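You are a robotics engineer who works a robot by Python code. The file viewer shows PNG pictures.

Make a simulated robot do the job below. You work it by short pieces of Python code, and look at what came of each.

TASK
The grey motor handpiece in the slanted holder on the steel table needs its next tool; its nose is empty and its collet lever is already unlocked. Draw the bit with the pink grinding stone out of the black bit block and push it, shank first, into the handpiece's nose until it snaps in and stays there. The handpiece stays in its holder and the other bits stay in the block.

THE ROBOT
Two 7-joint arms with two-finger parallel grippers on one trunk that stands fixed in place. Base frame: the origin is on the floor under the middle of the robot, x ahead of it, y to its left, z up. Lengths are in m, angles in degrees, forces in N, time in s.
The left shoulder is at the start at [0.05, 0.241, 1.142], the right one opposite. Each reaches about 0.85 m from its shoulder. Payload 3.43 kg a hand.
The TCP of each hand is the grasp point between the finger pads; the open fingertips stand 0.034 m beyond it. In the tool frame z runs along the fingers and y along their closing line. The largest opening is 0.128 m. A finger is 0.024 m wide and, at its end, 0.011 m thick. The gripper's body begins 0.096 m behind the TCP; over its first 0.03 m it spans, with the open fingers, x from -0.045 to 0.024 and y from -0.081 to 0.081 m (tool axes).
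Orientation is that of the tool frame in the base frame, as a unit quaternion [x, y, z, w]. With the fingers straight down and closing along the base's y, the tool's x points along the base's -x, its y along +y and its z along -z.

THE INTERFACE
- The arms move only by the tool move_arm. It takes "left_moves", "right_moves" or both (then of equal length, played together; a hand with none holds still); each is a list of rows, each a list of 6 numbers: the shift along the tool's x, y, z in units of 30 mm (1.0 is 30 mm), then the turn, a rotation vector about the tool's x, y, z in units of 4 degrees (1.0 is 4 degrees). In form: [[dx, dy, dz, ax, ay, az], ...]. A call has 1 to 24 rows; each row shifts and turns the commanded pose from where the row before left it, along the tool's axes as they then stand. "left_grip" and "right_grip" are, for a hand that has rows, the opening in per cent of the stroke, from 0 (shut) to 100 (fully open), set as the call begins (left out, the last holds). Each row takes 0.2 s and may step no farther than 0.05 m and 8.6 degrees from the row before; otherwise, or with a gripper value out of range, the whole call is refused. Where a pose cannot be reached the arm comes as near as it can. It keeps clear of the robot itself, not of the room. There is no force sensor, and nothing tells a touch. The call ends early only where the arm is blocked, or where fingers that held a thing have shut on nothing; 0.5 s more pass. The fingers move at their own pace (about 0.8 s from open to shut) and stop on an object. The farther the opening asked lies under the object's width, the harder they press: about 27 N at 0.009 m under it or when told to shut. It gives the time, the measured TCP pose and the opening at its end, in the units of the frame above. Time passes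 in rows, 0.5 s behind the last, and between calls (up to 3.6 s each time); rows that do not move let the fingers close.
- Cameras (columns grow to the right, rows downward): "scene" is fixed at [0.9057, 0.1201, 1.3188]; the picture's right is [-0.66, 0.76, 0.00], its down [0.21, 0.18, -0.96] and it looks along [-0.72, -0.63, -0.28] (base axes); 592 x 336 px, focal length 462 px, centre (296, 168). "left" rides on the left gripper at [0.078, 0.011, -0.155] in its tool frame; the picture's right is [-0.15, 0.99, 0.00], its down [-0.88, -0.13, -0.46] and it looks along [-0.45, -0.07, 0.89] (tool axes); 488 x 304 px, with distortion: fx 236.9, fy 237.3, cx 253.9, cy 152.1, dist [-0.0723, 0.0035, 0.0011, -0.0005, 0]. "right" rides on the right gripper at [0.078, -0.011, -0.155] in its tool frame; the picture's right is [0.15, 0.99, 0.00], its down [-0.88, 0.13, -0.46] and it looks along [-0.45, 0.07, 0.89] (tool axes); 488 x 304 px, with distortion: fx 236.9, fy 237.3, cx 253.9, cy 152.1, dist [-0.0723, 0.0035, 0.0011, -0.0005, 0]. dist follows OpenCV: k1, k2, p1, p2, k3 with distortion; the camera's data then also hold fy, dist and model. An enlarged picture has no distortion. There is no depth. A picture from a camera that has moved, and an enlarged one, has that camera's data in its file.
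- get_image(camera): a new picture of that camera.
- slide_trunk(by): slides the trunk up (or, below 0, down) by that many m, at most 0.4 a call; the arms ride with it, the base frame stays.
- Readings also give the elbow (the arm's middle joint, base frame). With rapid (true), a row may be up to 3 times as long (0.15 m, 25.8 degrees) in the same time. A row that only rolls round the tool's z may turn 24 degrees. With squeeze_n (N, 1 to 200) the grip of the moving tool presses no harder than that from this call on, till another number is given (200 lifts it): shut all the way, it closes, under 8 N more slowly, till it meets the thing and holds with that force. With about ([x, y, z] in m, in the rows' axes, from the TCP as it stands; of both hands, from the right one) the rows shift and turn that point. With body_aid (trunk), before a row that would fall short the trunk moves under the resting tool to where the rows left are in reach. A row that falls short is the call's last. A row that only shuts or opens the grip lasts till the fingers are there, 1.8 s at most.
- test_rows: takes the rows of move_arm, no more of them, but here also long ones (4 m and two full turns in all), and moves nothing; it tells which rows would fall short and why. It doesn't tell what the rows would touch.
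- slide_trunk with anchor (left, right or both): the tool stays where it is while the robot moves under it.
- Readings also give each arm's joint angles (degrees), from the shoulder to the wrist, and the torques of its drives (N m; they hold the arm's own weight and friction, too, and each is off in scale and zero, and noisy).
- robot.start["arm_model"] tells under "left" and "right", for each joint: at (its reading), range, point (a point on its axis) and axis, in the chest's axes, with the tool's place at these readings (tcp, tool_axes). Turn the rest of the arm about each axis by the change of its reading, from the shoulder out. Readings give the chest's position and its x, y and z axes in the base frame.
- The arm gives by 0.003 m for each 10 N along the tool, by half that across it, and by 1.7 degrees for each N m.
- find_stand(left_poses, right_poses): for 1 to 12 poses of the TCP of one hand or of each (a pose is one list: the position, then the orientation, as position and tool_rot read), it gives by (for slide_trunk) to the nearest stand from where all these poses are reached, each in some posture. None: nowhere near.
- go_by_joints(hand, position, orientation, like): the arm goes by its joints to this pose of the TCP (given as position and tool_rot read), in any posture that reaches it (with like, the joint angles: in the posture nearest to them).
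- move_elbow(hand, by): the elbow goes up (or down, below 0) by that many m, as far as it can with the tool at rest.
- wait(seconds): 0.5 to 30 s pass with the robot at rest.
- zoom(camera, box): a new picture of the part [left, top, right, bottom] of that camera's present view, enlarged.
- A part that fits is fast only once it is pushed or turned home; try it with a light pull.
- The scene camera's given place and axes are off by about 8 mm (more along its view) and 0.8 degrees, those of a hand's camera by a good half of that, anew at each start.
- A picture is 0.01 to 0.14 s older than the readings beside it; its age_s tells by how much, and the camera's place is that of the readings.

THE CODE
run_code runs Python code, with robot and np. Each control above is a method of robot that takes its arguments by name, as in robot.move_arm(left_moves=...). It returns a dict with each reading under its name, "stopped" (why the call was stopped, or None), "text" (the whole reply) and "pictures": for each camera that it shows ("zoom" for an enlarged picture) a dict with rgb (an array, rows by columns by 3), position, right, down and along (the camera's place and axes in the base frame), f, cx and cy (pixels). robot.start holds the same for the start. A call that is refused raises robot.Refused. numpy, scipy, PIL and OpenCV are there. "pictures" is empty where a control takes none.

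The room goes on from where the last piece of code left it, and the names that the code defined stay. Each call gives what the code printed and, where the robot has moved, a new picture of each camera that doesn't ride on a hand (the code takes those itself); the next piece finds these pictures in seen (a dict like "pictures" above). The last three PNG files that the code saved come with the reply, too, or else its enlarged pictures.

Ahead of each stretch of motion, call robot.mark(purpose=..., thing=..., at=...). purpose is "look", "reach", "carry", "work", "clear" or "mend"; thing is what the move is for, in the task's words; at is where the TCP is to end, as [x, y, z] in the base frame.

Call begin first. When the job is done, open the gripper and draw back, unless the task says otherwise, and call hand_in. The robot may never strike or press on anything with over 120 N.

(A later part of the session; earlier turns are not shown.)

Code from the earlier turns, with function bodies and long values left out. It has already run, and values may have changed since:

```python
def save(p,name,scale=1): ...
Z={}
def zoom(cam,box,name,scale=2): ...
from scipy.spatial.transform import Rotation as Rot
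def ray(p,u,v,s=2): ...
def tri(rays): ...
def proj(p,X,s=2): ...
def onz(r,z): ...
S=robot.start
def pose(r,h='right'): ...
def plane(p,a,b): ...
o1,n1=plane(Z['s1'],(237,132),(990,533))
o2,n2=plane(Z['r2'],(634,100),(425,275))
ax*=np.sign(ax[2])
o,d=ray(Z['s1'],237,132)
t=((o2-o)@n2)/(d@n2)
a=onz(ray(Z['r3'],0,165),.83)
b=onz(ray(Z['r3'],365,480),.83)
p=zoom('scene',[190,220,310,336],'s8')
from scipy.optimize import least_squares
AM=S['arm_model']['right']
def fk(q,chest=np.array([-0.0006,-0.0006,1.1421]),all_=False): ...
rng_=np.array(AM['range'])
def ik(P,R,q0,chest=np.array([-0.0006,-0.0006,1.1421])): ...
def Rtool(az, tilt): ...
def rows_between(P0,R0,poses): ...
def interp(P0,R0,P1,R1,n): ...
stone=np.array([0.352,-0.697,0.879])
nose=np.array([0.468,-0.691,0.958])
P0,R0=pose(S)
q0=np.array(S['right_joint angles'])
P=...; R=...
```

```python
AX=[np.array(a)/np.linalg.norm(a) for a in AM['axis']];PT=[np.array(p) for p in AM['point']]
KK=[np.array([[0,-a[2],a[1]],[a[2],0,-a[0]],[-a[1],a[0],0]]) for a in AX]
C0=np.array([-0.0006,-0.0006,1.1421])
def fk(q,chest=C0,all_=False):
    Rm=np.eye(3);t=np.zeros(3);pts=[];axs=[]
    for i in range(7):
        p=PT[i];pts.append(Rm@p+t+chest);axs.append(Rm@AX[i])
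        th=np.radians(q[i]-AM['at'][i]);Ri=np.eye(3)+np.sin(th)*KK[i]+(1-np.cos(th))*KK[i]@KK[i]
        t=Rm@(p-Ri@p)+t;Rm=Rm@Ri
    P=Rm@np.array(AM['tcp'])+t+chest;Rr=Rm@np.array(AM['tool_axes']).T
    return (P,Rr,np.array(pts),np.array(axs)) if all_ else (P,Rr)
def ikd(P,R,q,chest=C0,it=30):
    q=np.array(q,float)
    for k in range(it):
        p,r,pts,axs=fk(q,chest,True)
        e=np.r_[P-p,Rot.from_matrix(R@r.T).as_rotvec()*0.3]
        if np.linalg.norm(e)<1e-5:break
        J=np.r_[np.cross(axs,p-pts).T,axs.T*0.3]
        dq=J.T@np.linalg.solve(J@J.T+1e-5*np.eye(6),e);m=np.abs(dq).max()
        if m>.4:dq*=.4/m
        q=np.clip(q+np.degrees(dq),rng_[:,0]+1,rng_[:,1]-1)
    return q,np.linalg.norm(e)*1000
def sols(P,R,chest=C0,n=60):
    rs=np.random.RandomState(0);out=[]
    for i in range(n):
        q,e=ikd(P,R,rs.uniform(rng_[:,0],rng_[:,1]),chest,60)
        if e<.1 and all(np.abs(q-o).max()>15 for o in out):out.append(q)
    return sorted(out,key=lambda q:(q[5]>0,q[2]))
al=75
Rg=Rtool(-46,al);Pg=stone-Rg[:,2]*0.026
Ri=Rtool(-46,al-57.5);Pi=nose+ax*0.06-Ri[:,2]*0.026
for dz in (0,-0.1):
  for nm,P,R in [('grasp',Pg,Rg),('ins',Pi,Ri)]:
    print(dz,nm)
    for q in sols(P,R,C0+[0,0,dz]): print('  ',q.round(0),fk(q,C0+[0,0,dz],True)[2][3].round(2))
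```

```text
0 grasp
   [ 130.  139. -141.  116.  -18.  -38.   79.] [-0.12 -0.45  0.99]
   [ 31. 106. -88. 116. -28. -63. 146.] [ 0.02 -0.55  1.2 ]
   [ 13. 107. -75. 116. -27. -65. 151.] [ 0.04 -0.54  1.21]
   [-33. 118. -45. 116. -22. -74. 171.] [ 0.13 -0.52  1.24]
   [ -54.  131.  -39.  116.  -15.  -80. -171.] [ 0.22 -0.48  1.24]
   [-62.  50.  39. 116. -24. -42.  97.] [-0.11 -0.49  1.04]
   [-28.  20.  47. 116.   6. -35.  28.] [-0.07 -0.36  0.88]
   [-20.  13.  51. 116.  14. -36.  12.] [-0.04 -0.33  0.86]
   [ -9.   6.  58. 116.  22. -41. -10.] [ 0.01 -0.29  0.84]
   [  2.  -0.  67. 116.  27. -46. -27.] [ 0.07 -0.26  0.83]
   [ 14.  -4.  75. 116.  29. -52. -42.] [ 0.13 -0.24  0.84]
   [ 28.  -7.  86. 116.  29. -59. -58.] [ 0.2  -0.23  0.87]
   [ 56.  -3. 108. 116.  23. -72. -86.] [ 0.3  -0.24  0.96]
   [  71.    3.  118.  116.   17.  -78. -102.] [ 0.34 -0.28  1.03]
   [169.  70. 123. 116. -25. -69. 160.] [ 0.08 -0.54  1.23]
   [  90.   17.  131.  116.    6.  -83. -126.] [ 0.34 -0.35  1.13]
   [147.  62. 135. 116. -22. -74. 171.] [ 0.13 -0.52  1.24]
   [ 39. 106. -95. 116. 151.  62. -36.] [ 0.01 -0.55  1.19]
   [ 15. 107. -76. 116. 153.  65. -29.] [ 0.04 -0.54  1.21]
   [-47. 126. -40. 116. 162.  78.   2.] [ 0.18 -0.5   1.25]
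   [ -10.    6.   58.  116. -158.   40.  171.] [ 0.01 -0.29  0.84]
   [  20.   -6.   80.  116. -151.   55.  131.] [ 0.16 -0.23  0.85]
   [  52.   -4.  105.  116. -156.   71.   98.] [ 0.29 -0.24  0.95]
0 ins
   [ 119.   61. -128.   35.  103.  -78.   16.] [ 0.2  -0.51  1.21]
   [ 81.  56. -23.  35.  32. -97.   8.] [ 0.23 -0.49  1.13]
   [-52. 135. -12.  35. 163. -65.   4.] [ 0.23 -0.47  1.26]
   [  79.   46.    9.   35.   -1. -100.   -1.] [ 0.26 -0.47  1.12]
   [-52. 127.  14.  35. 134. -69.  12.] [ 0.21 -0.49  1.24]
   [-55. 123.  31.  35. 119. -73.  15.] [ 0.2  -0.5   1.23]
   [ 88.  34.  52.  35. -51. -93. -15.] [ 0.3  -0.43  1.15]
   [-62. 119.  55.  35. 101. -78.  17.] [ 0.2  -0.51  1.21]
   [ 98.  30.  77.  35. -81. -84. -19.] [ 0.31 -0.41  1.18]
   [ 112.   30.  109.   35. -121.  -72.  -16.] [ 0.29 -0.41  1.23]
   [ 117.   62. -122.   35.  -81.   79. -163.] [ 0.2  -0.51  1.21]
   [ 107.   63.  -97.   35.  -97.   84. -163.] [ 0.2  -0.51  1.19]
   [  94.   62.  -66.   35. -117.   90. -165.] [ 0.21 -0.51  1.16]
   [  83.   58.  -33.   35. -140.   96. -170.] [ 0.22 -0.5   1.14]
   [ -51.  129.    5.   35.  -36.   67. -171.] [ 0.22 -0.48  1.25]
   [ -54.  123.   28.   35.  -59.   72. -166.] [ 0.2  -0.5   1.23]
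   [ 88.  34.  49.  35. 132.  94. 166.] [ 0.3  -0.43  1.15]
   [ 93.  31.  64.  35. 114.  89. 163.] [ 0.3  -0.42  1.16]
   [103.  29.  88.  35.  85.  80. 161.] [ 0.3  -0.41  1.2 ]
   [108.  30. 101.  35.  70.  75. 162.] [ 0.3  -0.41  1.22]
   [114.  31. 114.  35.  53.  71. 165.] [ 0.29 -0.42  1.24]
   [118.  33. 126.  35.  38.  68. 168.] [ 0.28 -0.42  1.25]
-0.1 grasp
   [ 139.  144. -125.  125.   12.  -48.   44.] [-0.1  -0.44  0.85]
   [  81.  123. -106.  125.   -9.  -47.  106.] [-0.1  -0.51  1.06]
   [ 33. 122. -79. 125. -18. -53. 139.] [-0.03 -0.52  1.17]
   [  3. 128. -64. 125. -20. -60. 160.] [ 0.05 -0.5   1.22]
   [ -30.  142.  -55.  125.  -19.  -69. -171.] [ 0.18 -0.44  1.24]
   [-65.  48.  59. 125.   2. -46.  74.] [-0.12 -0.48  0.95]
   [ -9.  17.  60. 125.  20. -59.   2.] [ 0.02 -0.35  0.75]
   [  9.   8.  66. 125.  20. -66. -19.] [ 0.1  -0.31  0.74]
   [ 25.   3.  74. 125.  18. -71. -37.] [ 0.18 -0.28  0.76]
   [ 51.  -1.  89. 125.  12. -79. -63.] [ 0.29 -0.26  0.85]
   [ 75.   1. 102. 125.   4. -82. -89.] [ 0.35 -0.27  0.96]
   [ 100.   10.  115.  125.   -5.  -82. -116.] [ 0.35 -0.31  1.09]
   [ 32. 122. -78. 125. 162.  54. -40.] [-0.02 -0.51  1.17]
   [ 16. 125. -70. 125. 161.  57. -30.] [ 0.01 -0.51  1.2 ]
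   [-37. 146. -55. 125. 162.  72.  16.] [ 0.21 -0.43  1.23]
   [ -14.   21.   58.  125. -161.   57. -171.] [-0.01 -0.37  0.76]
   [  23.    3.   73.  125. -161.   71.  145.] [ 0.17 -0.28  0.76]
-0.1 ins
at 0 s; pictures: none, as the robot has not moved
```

```python
al=76
Rg=Rtool(-46,al);Pg=stone+[0,0,.002]-Rg[:,2]*0.025
Ppre=Pg-Rg[:,2]*0.045+[0,0,.045]
print(Ppre,Rot.from_matrix(Rg).as_quat())
for qs in ([71,3,118,116,17,-78,-102],[90,17,131,116,6,-83,-126],[56,-3,108,116,23,-72,-86],[133,48,137,117,160,72,8]):
    q1,e=ikd(Ppre,Rg,qs);print(q1.round(0),e)
    L=0;A=0;pp,rr=fk(q0)
    for s in np.linspace(0,1,11):
        p,r,pts,_=fk(q0+(q1-q0)*s,C0,True);L+=np.linalg.norm(p-pp);A+=np.degrees(Rot.from_matrix(rr.T@r).magnitude());pp,rr=p,r
        u=(Ppre-P0)/np.linalg.norm(Ppre-P0)
        print('   ',p.round(3),r[:,2].round(2),r[:,0].round(2),pts[3].round(2),round(np.linalg.norm(np.cross(p-P0,u)),3))
    print(L,A)
```

```text
[ 0.3048 -0.6481  0.9429] [ 0.3079  0.7254 -0.2406  0.5667]
[ 74.   1. 115. 130.  14. -88. -98.] 1.931997910251367e-05
    [ 0.334 -0.51   1.144] [ 0. -0. -1.] [-1. -0. -0.] [ 0.32 -0.22  1.3 ] 0.001
    [ 0.301 -0.577  1.102] [-0.16 -0.23 -0.96] [-0.94 -0.27  0.22] [ 0.33 -0.23  1.28] 0.04
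    [ 0.262 -0.635  1.079] [-0.32 -0.44 -0.84] [-0.71 -0.48  0.52] [ 0.34 -0.23  1.25] 0.088
    [ 0.23  -0.684  1.074] [-0.42 -0.63 -0.65] [-0.3  -0.58  0.76] [ 0.35 -0.24  1.23] 0.134
    [ 0.21  -0.722  1.078] [-0.44 -0.78 -0.43] [ 0.22 -0.57  0.79] [ 0.35 -0.24  1.2 ] 0.171
    [ 0.209 -0.748  1.083] [-0.37 -0.9  -0.23] [ 0.69 -0.43  0.58] [ 0.36 -0.24  1.18] 0.192
    [ 0.223 -0.761  1.08 ] [-0.2  -0.98 -0.08] [ 0.96 -0.21  0.16] [ 0.36 -0.25  1.15] 0.192
    [ 0.248 -0.758  1.064] [ 0.02 -1.   -0.  ] [ 0.94  0.02 -0.33] [ 0.36 -0.25  1.13] 0.171
    [ 0.275 -0.739  1.032] [ 0.27 -0.96 -0.02] [ 0.66  0.2  -0.72] [ 0.36 -0.26  1.1 ] 0.13
    [ 0.296 -0.702  0.989] [ 0.49 -0.86 -0.11] [ 0.24  0.26 -0.94] [ 0.35 -0.26  1.08] 0.071
    [ 0.305 -0.648  0.943] [ 0.67 -0.7  -0.24] [-0.17  0.17 -0.97] [ 0.35 -0.26  1.05] 0.0
0.5144678006533885 290.26721266240276
[  96.   14.  125.  130.    3.  -92. -123.] 1.1978076417955007e-05
    [ 0.334 -0.51   1.144] [ 0. -0. -1.] [-1. -0. -0.] [ 0.32 -0.22  1.3 ] 0.001
    [ 0.294 -0.58   1.103] [-0.15 -0.21 -0.97] [-0.93 -0.3   0.21] [ 0.32 -0.23  1.29] 0.047
    [ 0.248 -0.64   1.079] [-0.3  -0.4  -0.87] [-0.68 -0.55  0.49] [ 0.33 -0.24  1.27] 0.099
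    [ 0.21  -0.689  1.068] [-0.41 -0.57 -0.71] [-0.24 -0.69  0.69] [ 0.34 -0.26  1.26] 0.148
    [ 0.185 -0.728  1.064] [-0.44 -0.72 -0.53] [ 0.3  -0.68  0.67] [ 0.34 -0.27  1.25] 0.184
    [ 0.179 -0.757  1.061] [-0.38 -0.85 -0.37] [ 0.76 -0.51  0.41] [ 0.34 -0.28  1.23] 0.203
    [ 0.191 -0.772  1.05 ] [-0.23 -0.94 -0.25] [ 0.97 -0.23 -0.02] [ 0.35 -0.29  1.22] 0.199
    [ 0.217 -0.77   1.03 ] [-0.02 -0.98 -0.19] [ 0.89  0.07 -0.46] [ 0.35 -0.3   1.21] 0.173
    [ 0.248 -0.749  1.   ] [ 0.22 -0.96 -0.19] [ 0.56  0.28 -0.78] [ 0.35 -0.31  1.19] 0.128
    [ 0.28  -0.708  0.968] [ 0.46 -0.86 -0.22] [ 0.16  0.32 -0.93] [ 0.35 -0.32  1.18] 0.067
    [ 0.305 -0.648  0.943] [ 0.67 -0.7  -0.24] [-0.17  0.17 -0.97] [ 0.35 -0.33  1.16] 0.0
0.5414699812026865 292.3396990875907
[ 58.  -5. 106. 130.  20. -83. -81.] 2.4354795399784364e-05
    [ 0.334 -0.51   1.144] [ 0. -0. -1.] [-1. -0. -0.] [ 0.32 -0.22  1.3 ] 0.001
    [ 0.303 -0.575  1.101] [-0.18 -0.24 -0.95] [-0.94 -0.24  0.23] [ 0.33 -0.22  1.27] 0.037
    [ 0.267 -0.632  1.079] [-0.34 -0.46 -0.82] [-0.73 -0.42  0.54] [ 0.34 -0.22  1.24] 0.083
    [ 0.236 -0.68   1.077] [-0.45 -0.65 -0.61] [-0.33 -0.51  0.79] [ 0.35 -0.23  1.2 ] 0.13
    [ 0.219 -0.716  1.085] [-0.46 -0.81 -0.37] [ 0.17 -0.49  0.86] [ 0.36 -0.23  1.17] 0.167
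    [ 0.219 -0.74   1.095] [-0.37 -0.92 -0.14] [ 0.65 -0.36  0.67] [ 0.36 -0.23  1.14] 0.188
    [ 0.236 -0.751  1.096] [-0.19 -0.98  0.03] [ 0.95 -0.18  0.26] [ 0.36 -0.23  1.1 ] 0.188
    [ 0.262 -0.748  1.081] [ 0.05 -0.99  0.11] [ 0.97  0.02 -0.25] [ 0.35 -0.23  1.07] 0.168
    [ 0.288 -0.73   1.048] [ 0.3  -0.95  0.07] [ 0.71  0.17 -0.68] [ 0.34 -0.23  1.04] 0.129
    [ 0.305 -0.697  0.999] [ 0.52 -0.85 -0.05] [ 0.28  0.23 -0.93] [ 0.33 -0.23  1.  ] 0.072
    [ 0.305 -0.648  0.943] [ 0.67 -0.7  -0.24] [-0.17  0.17 -0.97] [ 0.31 -0.23  0.98] 0.0
0.5108173809646364 289.591501023362
[140.  44. 129. 130. 161.  84.   8.] 1.7159500293079333e-05
    [ 0.334 -0.51   1.144] [ 0. -0. -1.] [-1. -0. -0.] [ 0.32 -0.22  1.3 ] 0.001
    [ 0.352 -0.523  1.113] [ 0.21  0.11 -0.97] [-0.97 -0.07 -0.22] [ 0.31 -0.25  1.31] 0.022
    [ 0.37  -0.535  1.09 ] [ 0.43  0.17 -0.89] [-0.89 -0.08 -0.44] [ 0.31 -0.28  1.31] 0.043
    [ 0.384 -0.549  1.075] [ 0.62  0.18 -0.76] [-0.77 -0.07 -0.64] [ 0.3  -0.3   1.32] 0.059
    [ 0.394 -0.566  1.064] [ 0.78  0.14 -0.62] [-0.62 -0.04 -0.79] [ 0.29 -0.33  1.32] 0.071
    [ 0.397 -0.587  1.055] [ 0.89  0.05 -0.46] [-0.46 -0.01 -0.89] [ 0.27 -0.36  1.32] 0.077
    [ 0.392 -0.609  1.043] [ 0.94 -0.09 -0.33] [-0.33  0.02 -0.94] [ 0.26 -0.38  1.32] 0.078
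    [ 0.378 -0.629  1.028] [ 0.94 -0.25 -0.23] [-0.23  0.03 -0.97] [ 0.25 -0.41  1.32] 0.071
    [ 0.358 -0.644  1.006] [ 0.89 -0.42 -0.18] [-0.17  0.06 -0.98] [ 0.23 -0.43  1.31] 0.057
    [ 0.333 -0.652  0.977] [ 0.79 -0.58 -0.18] [-0.15  0.1  -0.98] [ 0.21 -0.45  1.31] 0.033
    [ 0.305 -0.648  0.943] [ 0.67 -0.7  -0.24] [-0.17  0.17 -0.97] [ 0.2  -0.47  1.3 ] 0.0
0.3107838089384509 121.39503485352758
at 0 s; pictures: none, as the robot has not moved
```

```python
def nullwalk(P,R,q,chest=C0,step=8,n=14):
    global rng_
    keep=rng_.copy();rng_=np.array([[-400,400]]*7,float)
    out=[]
    try:
        q,e=ikd(P,R,q,chest,80)
        for sg in (-1,1):
            qq=q.copy();prev=None;L=[]
            for k in range(n):
                p,r,pts,axs=fk(qq,chest,True);J=np.r_[np.cross(axs,p-pts).T,axs.T]
                v=np.linalg.svd(J)[2][-1]
                if prev is None: v*=sg*np.sign(v[0])
                elif v@prev<0:v=-v
                prev=v;qq,e=ikd(P,R,qq+v*step,chest);L.append(qq)
            out=(L[::-1]+[q]) if sg<0 else out+L
    finally: rng_=keep
    return out
for dz in (0,.08):
  for az in (-46,-36):
    R=Rtool(az,73);P=stone-R[:,2]*.025
    print(dz,az)
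    for q in nullwalk(P,R,[133,48,137,117,160,72,8],C0+[0,0,dz],14,4): print('  ',q.round(0),fk(q,C0+[0,0,dz],True)[2][3].round(2))
```

```text
0 -46
   [102.  25. 135. 116. 178.  82.  41.] [ 0.32 -0.39  1.18]
   [109.  31. 137. 116. 174.  81.  32.] [ 0.3  -0.41  1.21]
   [116.  38. 139. 116. 170.  80.  23.] [ 0.27 -0.44  1.23]
   [123.  44. 140. 116. 166.  78.  14.] [ 0.24 -0.47  1.25]
   [131.  51. 139. 116. 163.  76.   6.] [ 0.2  -0.49  1.25]
   [140.  56. 137. 116. 161.  73.  -2.] [ 0.16 -0.51  1.26]
   [150.  61. 134. 116. 159.  71.  -9.] [ 0.13 -0.52  1.25]
   [160.  65. 128. 116. 157.  68. -16.] [ 0.1  -0.53  1.25]
   [170.  68. 122. 116. 156.  66. -21.] [ 0.08 -0.54  1.24]
0 -36
   [ 99.  30. 131. 112. 167.  90.  43.] [ 0.31 -0.41  1.17]
   [106.  36. 133. 112. 161.  88.  34.] [ 0.29 -0.43  1.2 ]
   [114.  42. 134. 112. 156.  85.  26.] [ 0.26 -0.46  1.22]
   [122.  47. 134. 112. 152.  81.  18.] [ 0.23 -0.48  1.24]
   [131.  53. 133. 112. 148.  77.  11.] [ 0.19 -0.5   1.25]
   [141.  57. 130. 112. 145.  73.   5.] [ 0.16 -0.51  1.25]
   [151.  61. 126. 112. 142.  69.  -1.] [ 0.12 -0.52  1.25]
   [162.  65. 120. 112. 141.  65.  -6.] [ 0.1  -0.53  1.25]
   [172.  67. 114. 112. 139.  62. -10.] [ 0.07 -0.53  1.24]
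0.08 -46
   [ 92.  34. 149. 105. 181.  83.  31.] [ 0.3  -0.42  1.21]
   [ 97.  42. 153. 105. 175.  82.  22.] [ 0.28 -0.45  1.23]
   [102.  49. 156. 105. 170.  81.  14.] [ 0.25 -0.48  1.25]
   [108.  57. 159. 105. 165.  79.   5.] [ 0.21 -0.51  1.25]
   [114.  64. 160. 105. 161.  77.  -3.] [ 0.17 -0.52  1.26]
   [121.  72. 159. 105. 157.  74. -11.] [ 0.14 -0.54  1.25]
   [130.  77. 156. 105. 154.  71. -17.] [ 0.11 -0.55  1.25]
   [140.  81. 149. 105. 152.  69. -21.] [ 0.09 -0.55  1.24]
   [150.  83. 141. 105. 151.  68. -23.] [ 0.08 -0.55  1.24]
0.08 -36
   [ 89.  39. 146. 101. 169.  88.  33.] [ 0.28 -0.44  1.2 ]
   [ 95.  45. 150. 101. 163.  86.  25.] [ 0.26 -0.47  1.22]
   [101.  52. 152. 101. 157.  83.  17.] [ 0.23 -0.49  1.24]
   [107.  59. 153. 101. 151.  80.   9.] [ 0.2  -0.51  1.25]
   [115.  66. 153. 101. 146.  76.   3.] [ 0.16 -0.53  1.25]
   [124.  72. 151. 101. 142.  72.  -3.] [ 0.13 -0.54  1.26]
   [134.  77. 145. 101. 140.  68.  -8.] [ 0.1  -0.55  1.25]
   [144.  79. 138. 101. 138.  66. -11.] [ 0.09 -0.55  1.25]
   [155.  81. 130. 101. 137.  64. -13.] [ 0.07 -0.55  1.25]
at 0 s; pictures: none, as the robot has not moved
```

```python
rowdir=np.array([np.cos(np.radians(44)),np.sin(np.radians(44)),0])
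def Rins(al,phi,el=32.5):
    return Rot.from_rotvec(rowdir*np.radians(90-el)).as_matrix()@Rtool(-46+phi,al)
al=76
for az,phi in ((-36,10),(-36,20),(-36,30),(-36,40)):
    Rg=Rtool(az,al);Pg=stone-Rg[:,2]*.025
    Ri=Rins(al,phi);Pi=nose+ax*.06-Ri[:,2]*.025
    Ppre=Pg-Rg[:,2]*0.04+[0,0,.04]
    way=interp(P0,R0,Ppre,Rg,8)+interp(Ppre,Rg,Pg,Rg,1)+interp(Pg,Rg,Pg+[0,0,.06],Rg,1)+interp(Pg+[0,0,.06],Rg,Pi,Ri,10)+[(Pi-ax*.045,Ri)]
    q=q0.copy();print(az,phi,Ri[:,2])
    for i,(P,R) in enumerate(way):
        q,e=ikd(P,R,q)
        if i>=7:print('   ',q.round(0),round(e,1))
    print(robot.test_rows(right_moves=rows_between(P0,R0,way))['text'])
```

```text
-36 10 [ 0.3361 -0.1055 -0.9359]
    [116.  37. 125. 123. 156.  96.  30.] 0.0
    [110.  42. 136. 111. 159.  89.  27.] 0.0
    [119.  35. 125. 118. 156.  88.  32.] 0.0
    [122.  30. 122. 117. 152.  78.  38.] 0.0
    [124.  26. 119. 114. 146.  69.  45.] 0.0
    [127.  23. 118. 111. 138.  60.  53.] 0.0
    [129.  21. 117. 105. 128.  52.  64.] 0.0
    [131.  21. 117.  99. 114.  45.  78.] 0.0
    [131.  21. 117.  91.  98.  43.  95.] 0.0
    [128.  22. 116.  82.  85.  46. 113.] 0.0
    [124.  23. 114.  71.  76.  54. 127.] 0.0
    [119.  27. 112.  56.  70.  63. 140.] 0.0
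    [114.  35. 112.  35.  66.  74. 154.] 0.0
    [118.  26. 113.  58.  67.  66. 142.] 0.0
every row is in reach
-36 20 [ 0.4373  0.0249 -0.899 ]
    [116.  37. 125. 123. 156.  96.  30.] 0.0
    [110.  42. 136. 111. 159.  89.  27.] 0.0
    [119.  35. 125. 118. 156.  88.  32.] 0.0
    [122.  31. 121. 116. 151.  79.  38.] 0.0
    [124.  27. 119. 113. 144.  71.  46.] 0.0
    [126.  25. 117. 109. 135.  64.  55.] 0.0
    [128.  24. 115. 103. 125.  58.  66.] 0.0
    [129.  24. 115.  97. 113.  54.  79.] 0.0
    [128.  24. 114.  88. 100.  53.  94.] 0.0
    [126.  26. 113.  79.  90.  57. 108.] 0.0
    [123.  28. 112.  67.  82.  63. 121.] 0.0
    [119.  33. 111.  51.  77.  70. 134.] 0.0
    [112.  43. 113.  26.  74.  80. 150.] 0.0
    [118.  32. 112.  53.  74.  74. 135.] 0.0
every row is in reach
-36 30 [ 0.5209  0.159  -0.8387]
    [116.  37. 125. 123. 156.  96.  30.] 0.0
    [110.  42. 136. 111. 159.  89.  27.] 0.0
    [119.  35. 125. 118. 156.  88.  32.] 0.0
    [122.  31. 121. 115. 150.  80.  39.] 0.0
    [124.  29. 118. 112. 142.  73.  47.] 0.0
    [126.  27. 116. 107. 133.  67.  57.] 0.0
    [127.  27. 114. 101. 122.  63.  68.] 0.0
    [127.  27. 113.  94. 112.  61.  80.] 0.0
    [126.  28. 112.  85. 101.  62.  93.] 0.0
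    [124.  31. 112.  74.  93.  66. 105.] 0.0
    [121.  34. 112.  61.  87.  71. 118.] 0.0
    [117.  41. 112.  43.  82.  78. 131.] 0.0
    [108.  56. 129.   8.  67.  86. 152.] 30.9
    [123.  44. 125.  44.  64.  76. 134.] 0.0
right hand would fall short: row 20 (row 20: the arm is stretched; short by 0.004 m and 2.0 degrees; another posture of the arm reaches the last pose; with body_aid the robot looks for a place from which the rows are in reach)
-36 40 [ 0.5843  0.2927 -0.7569]
    [116.  37. 125. 123. 156.  96.  30.] 0.0
    [110.  42. 136. 111. 159.  89.  27.] 0.0
    [119.  35. 125. 118. 156.  88.  32.] 0.0
    [122.  32. 121. 115. 148.  81.  39.] 0.0
    [123.  30. 117. 111. 140.  75.  48.] 0.0
    [125.  29. 115. 105. 130.  71.  58.] 0.0
    [126.  29. 113.  98. 120.  68.  69.] 0.0
    [125.  31. 112.  90. 111.  68.  80.] 0.0
    [124.  33. 112.  80. 102.  70.  92.] 0.0
    [122.  36. 112.  68.  95.  74. 104.] 0.0
    [119.  41. 113.  53.  90.  79. 117.] 0.0
    [111.  51. 117.  28.  87.  85. 133.] 0.0
    [128.  56. 137.  28.  44.  84. 138.] 68.6
    [120.  57. 146.  28.  49.  82. 137.] 0.0
right hand would fall short: row 20 (row 20: the arm is stretched; short by 0.014 m and 5.0 degrees; another posture of the arm reaches the last pose; with body_aid the robot looks for a place from which the rows are in reach)
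at 0 s; pictures: scene
```

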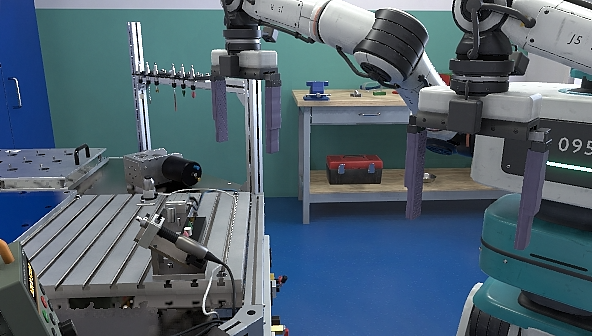

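```python
p_=robot.get_image(camera='right')['pictures']['right']
Rc0=R0.T@np.c_[p_['right'],p_['down'],p_['along']];tc0=R0.T@(p_['position']-P0);print(Rc0,tc0)
def pixh(P,R,X):
    d=Rc0.T@(R.T@(np.array(X)-P)-tc0);x,y=d[:2]/d[2];r2=x*x+y*y;k=1-.0723*r2+.0035*r2*r2
    return np.array([253.9+236.9*x*k,152.1+237.3*y*k]).round(0)
Rg=Rtool(-36,76);Pg=stone-Rg[:,2]*.025;Ppre=Pg-Rg[:,2]*0.045+[0,0,.025]
for i,(P,R) in enumerate(interp(P0,R0,Ppre,Rg,10)):
    print(i+1,P.round(3),(P+R@tc0).round(3),pixh(P,R,stone),pixh(P,R,nose),pixh(P,R,[.375,-.595,.875]))
print([pixh(P0,R0,P0+R0@np.array(v)) for v in [(.012,-.02,.034),(.012,.02,.034),(.012,-.026,-.06),(.012,.026,-.06)]])
```

```text
[[ 0.1465 -0.8814 -0.4492]
 [ 0.9892  0.1305  0.0668]
 [-0.0003 -0.4541  0.8909]] [ 0.0777 -0.0105 -0.1562]
1 [ 0.331 -0.525  1.12 ] [ 0.233 -0.524  1.265] [157.  70.] [151. 154.] [218.  88.]
2 [ 0.327 -0.539  1.098] [ 0.212 -0.527  1.229] [168.  63.] [167. 151.] [233.  79.]
3 [ 0.323 -0.554  1.076] [ 0.194 -0.53   1.191] [178.  57.] [183. 150.] [247.  72.]
4 [ 0.32  -0.569  1.054] [ 0.178 -0.534  1.15 ] [187.  54.] [199. 149.] [262.  66.]
5 [ 0.316 -0.583  1.032] [ 0.165 -0.537  1.107] [197.  52.] [215. 149.] [278.  63.]
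6 [ 0.312 -0.598  1.01 ] [ 0.156 -0.541  1.064] [207.  54.] [230. 150.] [294.  63.]
7 [ 0.308 -0.613  0.987] [ 0.15  -0.545  1.019] [218.  59.] [246. 151.] [312.  66.]
8 [ 0.305 -0.628  0.965] [ 0.148 -0.551  0.973] [230.  67.] [262. 153.] [331.  74.]
9 [ 0.301 -0.642  0.943] [ 0.149 -0.558  0.928] [242.  79.] [279. 156.] [351.  88.]
10 [ 0.297 -0.657  0.921] [ 0.153 -0.565  0.883] [256.  94.] [296. 158.] [371. 106.]
[array([231., 117.]), array([278., 123.]), array([202., 177.]), array([307., 190.])]
at 0 s; pictures: none, as the robot has not moved
```

```python
cur={'P':P0.copy(),'R':R0.copy()};last=S;POSE={k:(P0,R0) for k in ('r1','r2','r3','r4')}
def go(way,**kw):
    global last
    r=robot.move_arm(right_moves=rows_between(cur['P'],cur['R'],way),**kw);last=r
    cur['P'],cur['R']=way[-1]
    P,R=pose(r)
    print('stopped',r['stopped'],'t',r['time'],'P',P,'err mm',(P-cur['P'])*1000,'deg',np.degrees(Rot.from_matrix(R@cur['R'].T).as_rotvec()),'w',r['right_gripper_width'])
    print(' q',r['right_joint angles'],'tau',r['right_joint torques'],'chest',r['chest position'])
    return r
def zoom(cam,box,name,scale=2):
    r=robot.zoom(camera=cam,box=[int(b) for b in box]); p=r['pictures']['zoom']; Z[name]=p; POSE[name]=pose(last); save(p,name+'.png',scale); return p
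def full(cam,name):
    p=robot.get_image(camera=cam)['pictures'][cam];Z[name]=p;POSE[name]=pose(last);save(p,name+'.png',2);return p
def zat(X,w,name):
    c=pixh(*pose(last),X);h=w*304/488
    c=np.clip(c,[w/2,h/2],[488-w/2,304-h/2]);return zoom('right',[c[0]-w/2,c[1]-h/2,c[0]+w/2,c[1]+h/2],name)
full('right','a0')
way=interp(P0,R0,Ppre,Rg,20)
robot.mark(purpose='reach',thing='bit with the pink grinding stone',at=Pg.round(4).tolist())
go(way[:8],right_grip=100)
full('right','b0');zat(stone,110,'b1');zat(nose-ax*.04,130,'b2')
```

```text
stopped None t 2.1 P [ 0.3192 -0.5683  1.0546] err mm [-0.3204  0.4109  0.7262] deg [ 0.0398  0.0926 -0.1276] w 0.1281
 q [119.3, -3.6, 85.4, 119.9, 92.4, 82.7, 72.8] tau [7.47, -4.0, -4.67, -2.24, 0.39, 0.04, 0.0] chest [-0.0007, -0.0006, 1.1422]
at 2 s; pictures: scene, b0.png, b1.png, b2.png
```

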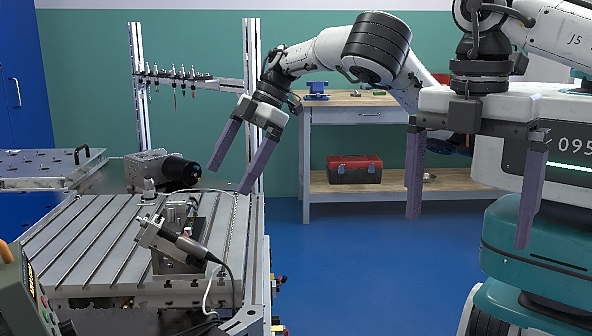

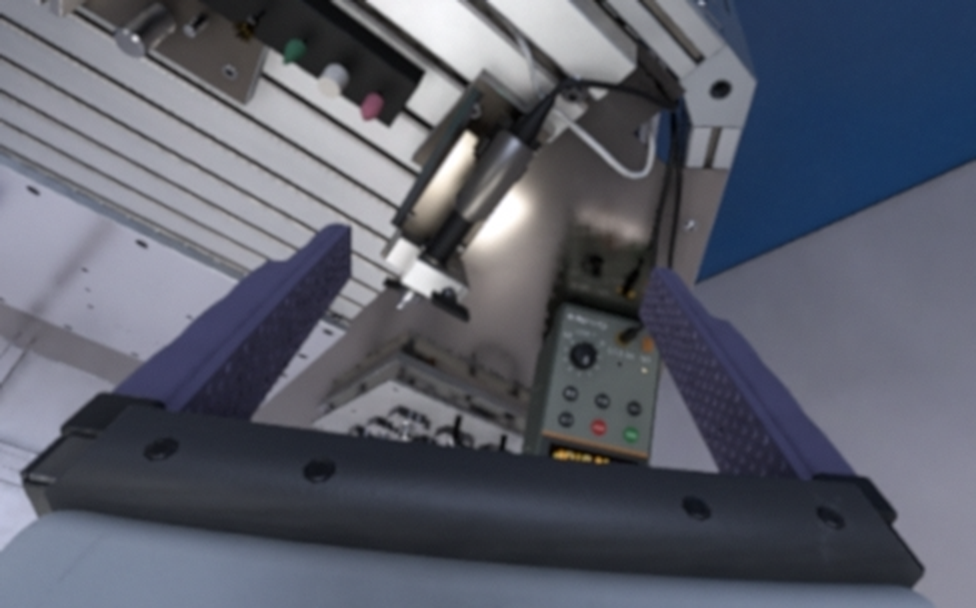

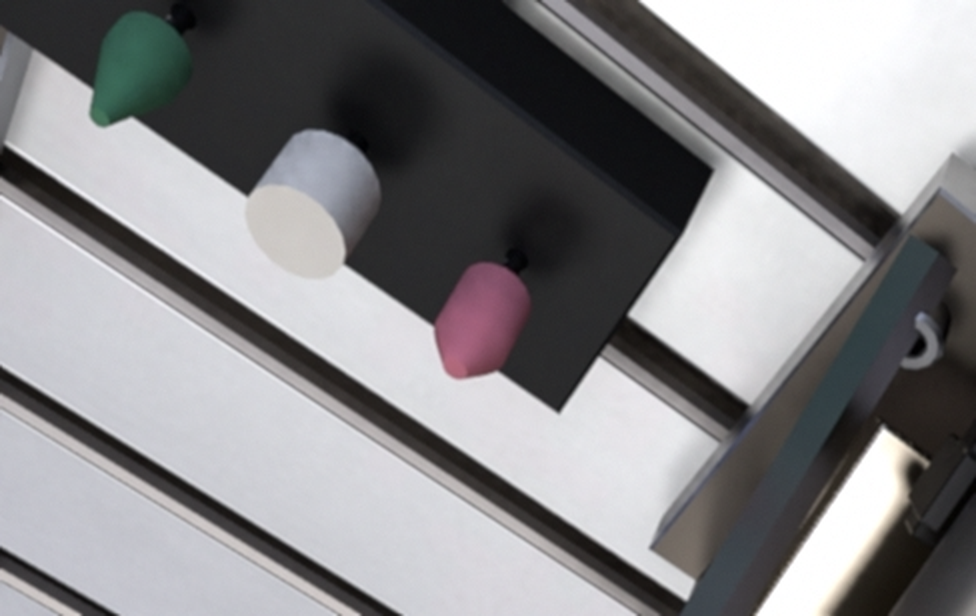

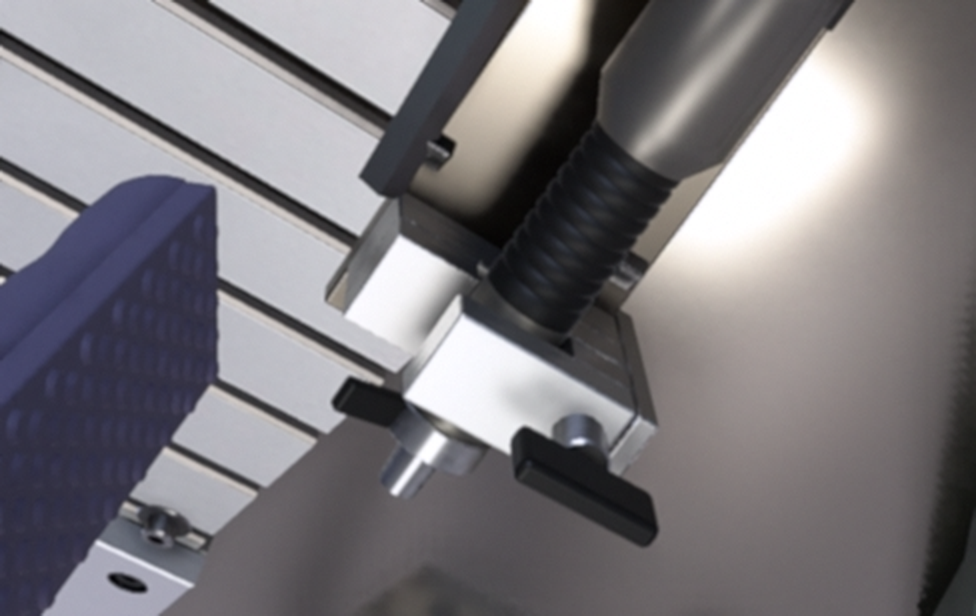

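```python
def sat(X,w,name):
    c=proj(S['pictures']['scene'],X,1);h=w*336/592
    return zoom('scene',[c[0]-w/2,c[1]-h/2,c[0]+w/2,c[1]+h/2],name)
zat(nose,80,'b5');zoom('right',[40,0,180,87],'b6');zoom('right',[130,90,380,240],'b7')
zoom('right',[200,20,390,140],'b3')
zoom('right',[255,140,345,235],'b4')
P,R=pose(last);sat(P+R[:,2]*.02,90,'sb')
```

```text
at 2 s; pictures: b3.png, b4.png, sb.png
```

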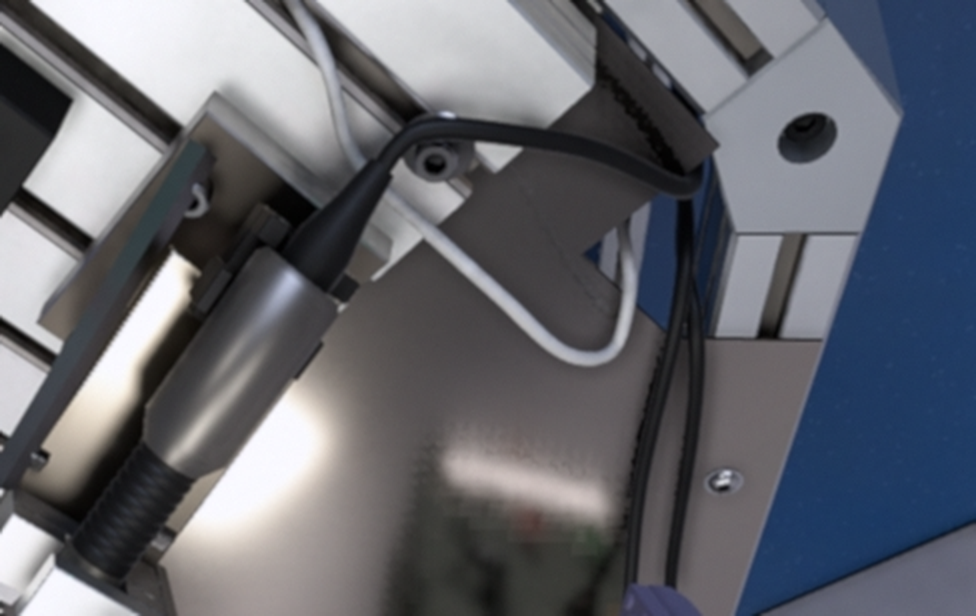

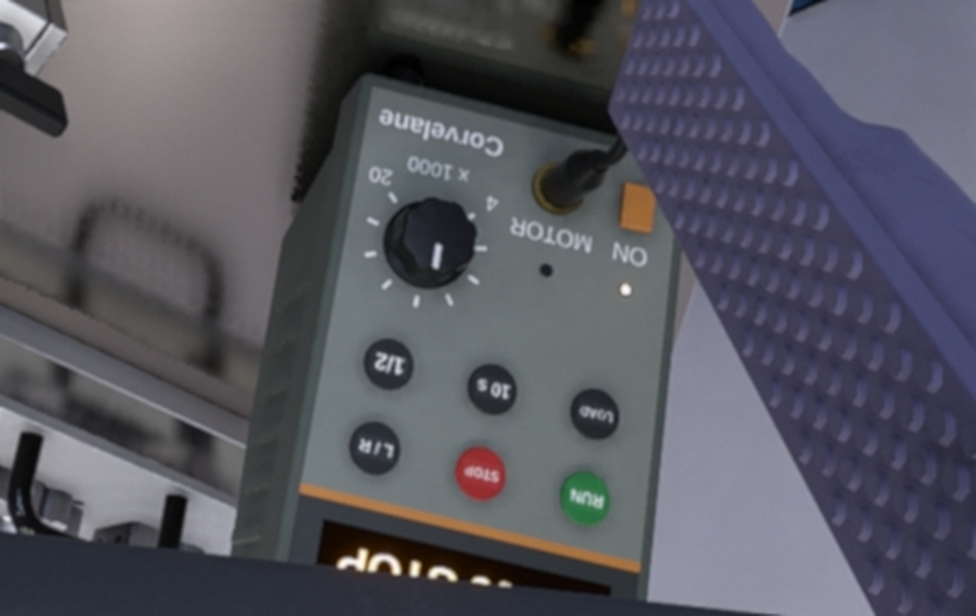

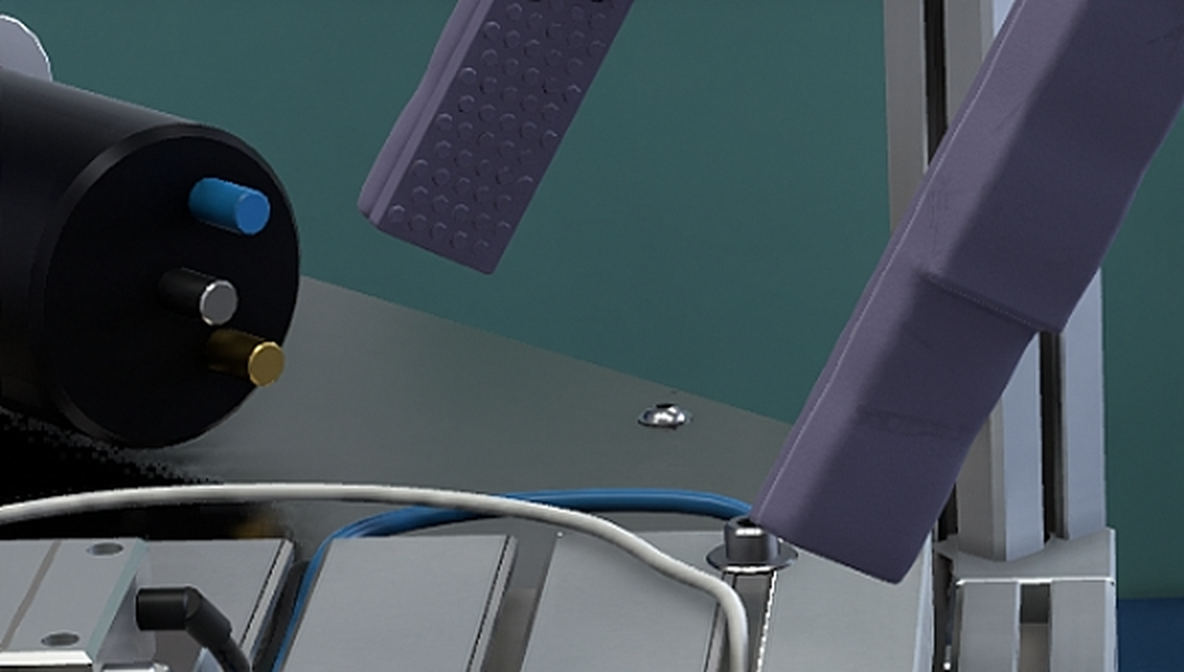

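```python
go(way[8:15],right_grip=50)
P,R=pose(last);sat(P+R[:,2]*.02,90,'sc');zat(nose,80,'c5');zoom('right',[280,10,470,130],'c3');zoom('right',[60,0,220,100],'c6')
full('right','c0');zat(stone,130,'c1');zat(nose-ax*.04,180,'c2')
```

```text
stopped None t 4.1 P [ 0.3067 -0.6197  0.976 ] err mm [ 0.2868  0.5579 -0.3259] deg [-0.1485  0.0831  0.1746] w 0.0641
 q [118.5, 16.0, 106.4, 130.3, 135.4, 84.9, 44.7] tau [6.29, -4.56, -3.76, -1.16, 0.71, 0.81, -0.03] chest [-0.0007, -0.0005, 1.1417]
at 4 s; pictures: scene, c0.png, c1.png, c2.png
```

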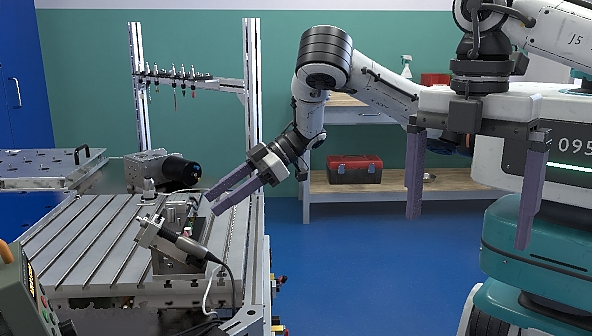

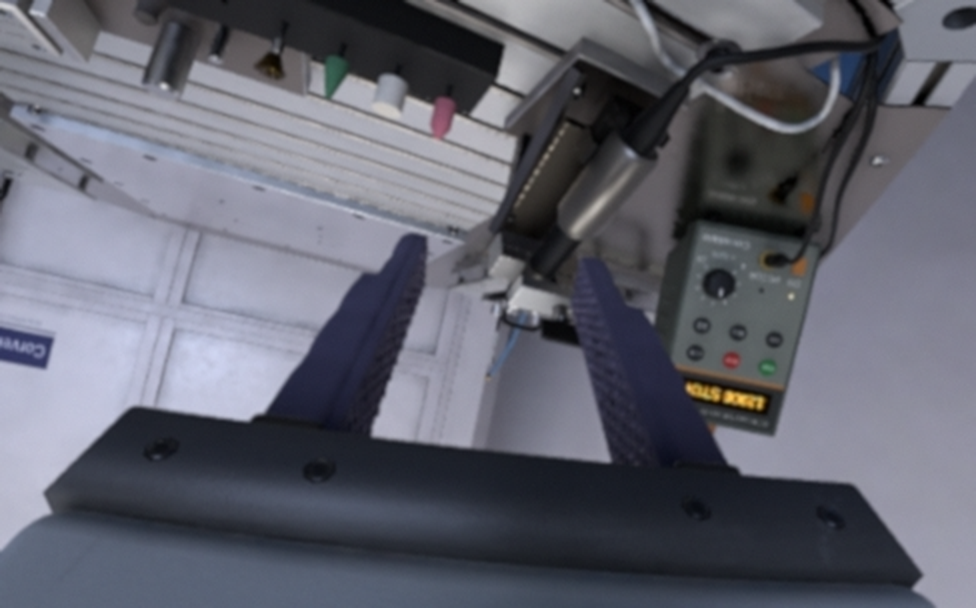

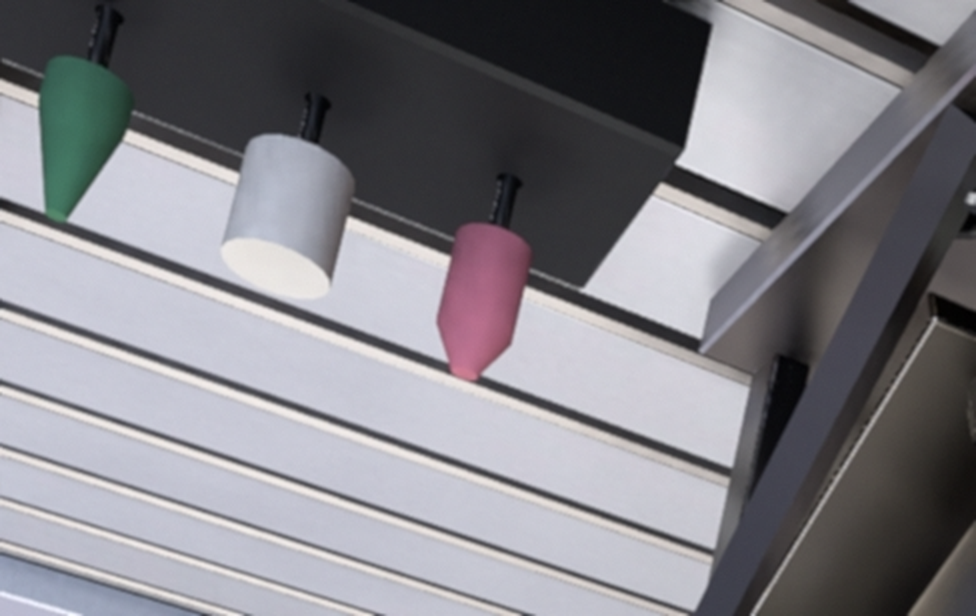

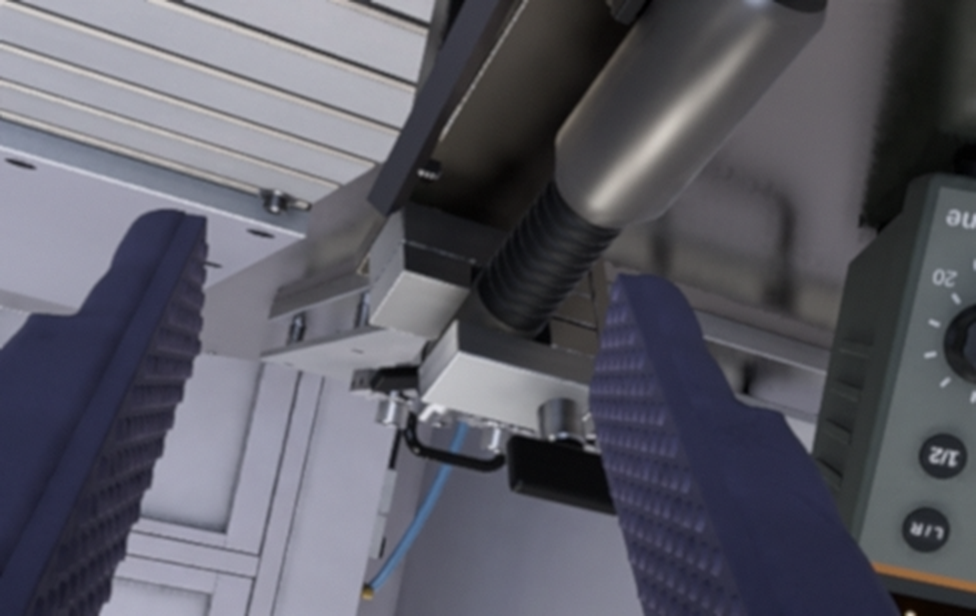

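```python
zoom('right',[325,105,415,200],'c4');save(Z['c3'],'c3.png',2);save(Z['sc'],'sc.png',2)
for k in ('a0','b0','b1','c0','c1'):
    p=Z[k];P,R=POSE[k];print(k,R.T@(p['position']-P),np.degrees(Rot.from_matrix(Rc0.T@R.T@np.c_[p['right'],p['down'],p['along']]).as_rotvec()))
print(last['right_tool_rot'],last['right_position'])
```

```text
a0 [ 0.0777 -0.0105 -0.1562] [-0. -0. -0.]
b0 [ 0.078  -0.0107 -0.1546] [-0.1073 -0.0105 -0.0865]
b1 [ 0.078  -0.0107 -0.1546] [-0.1073 -0.0105 -0.0865]
c0 [ 0.0779 -0.0112 -0.1558] [-0.0045 -0.2491  0.    ]
c1 [ 0.0779 -0.0112 -0.1558] [-0.0045 -0.2491  0.    ]
[0.188, 0.857, -0.149, 0.457] [0.3067, -0.6197, 0.976]
at 4 s; pictures: c4.png, c3.png, sc.png
```

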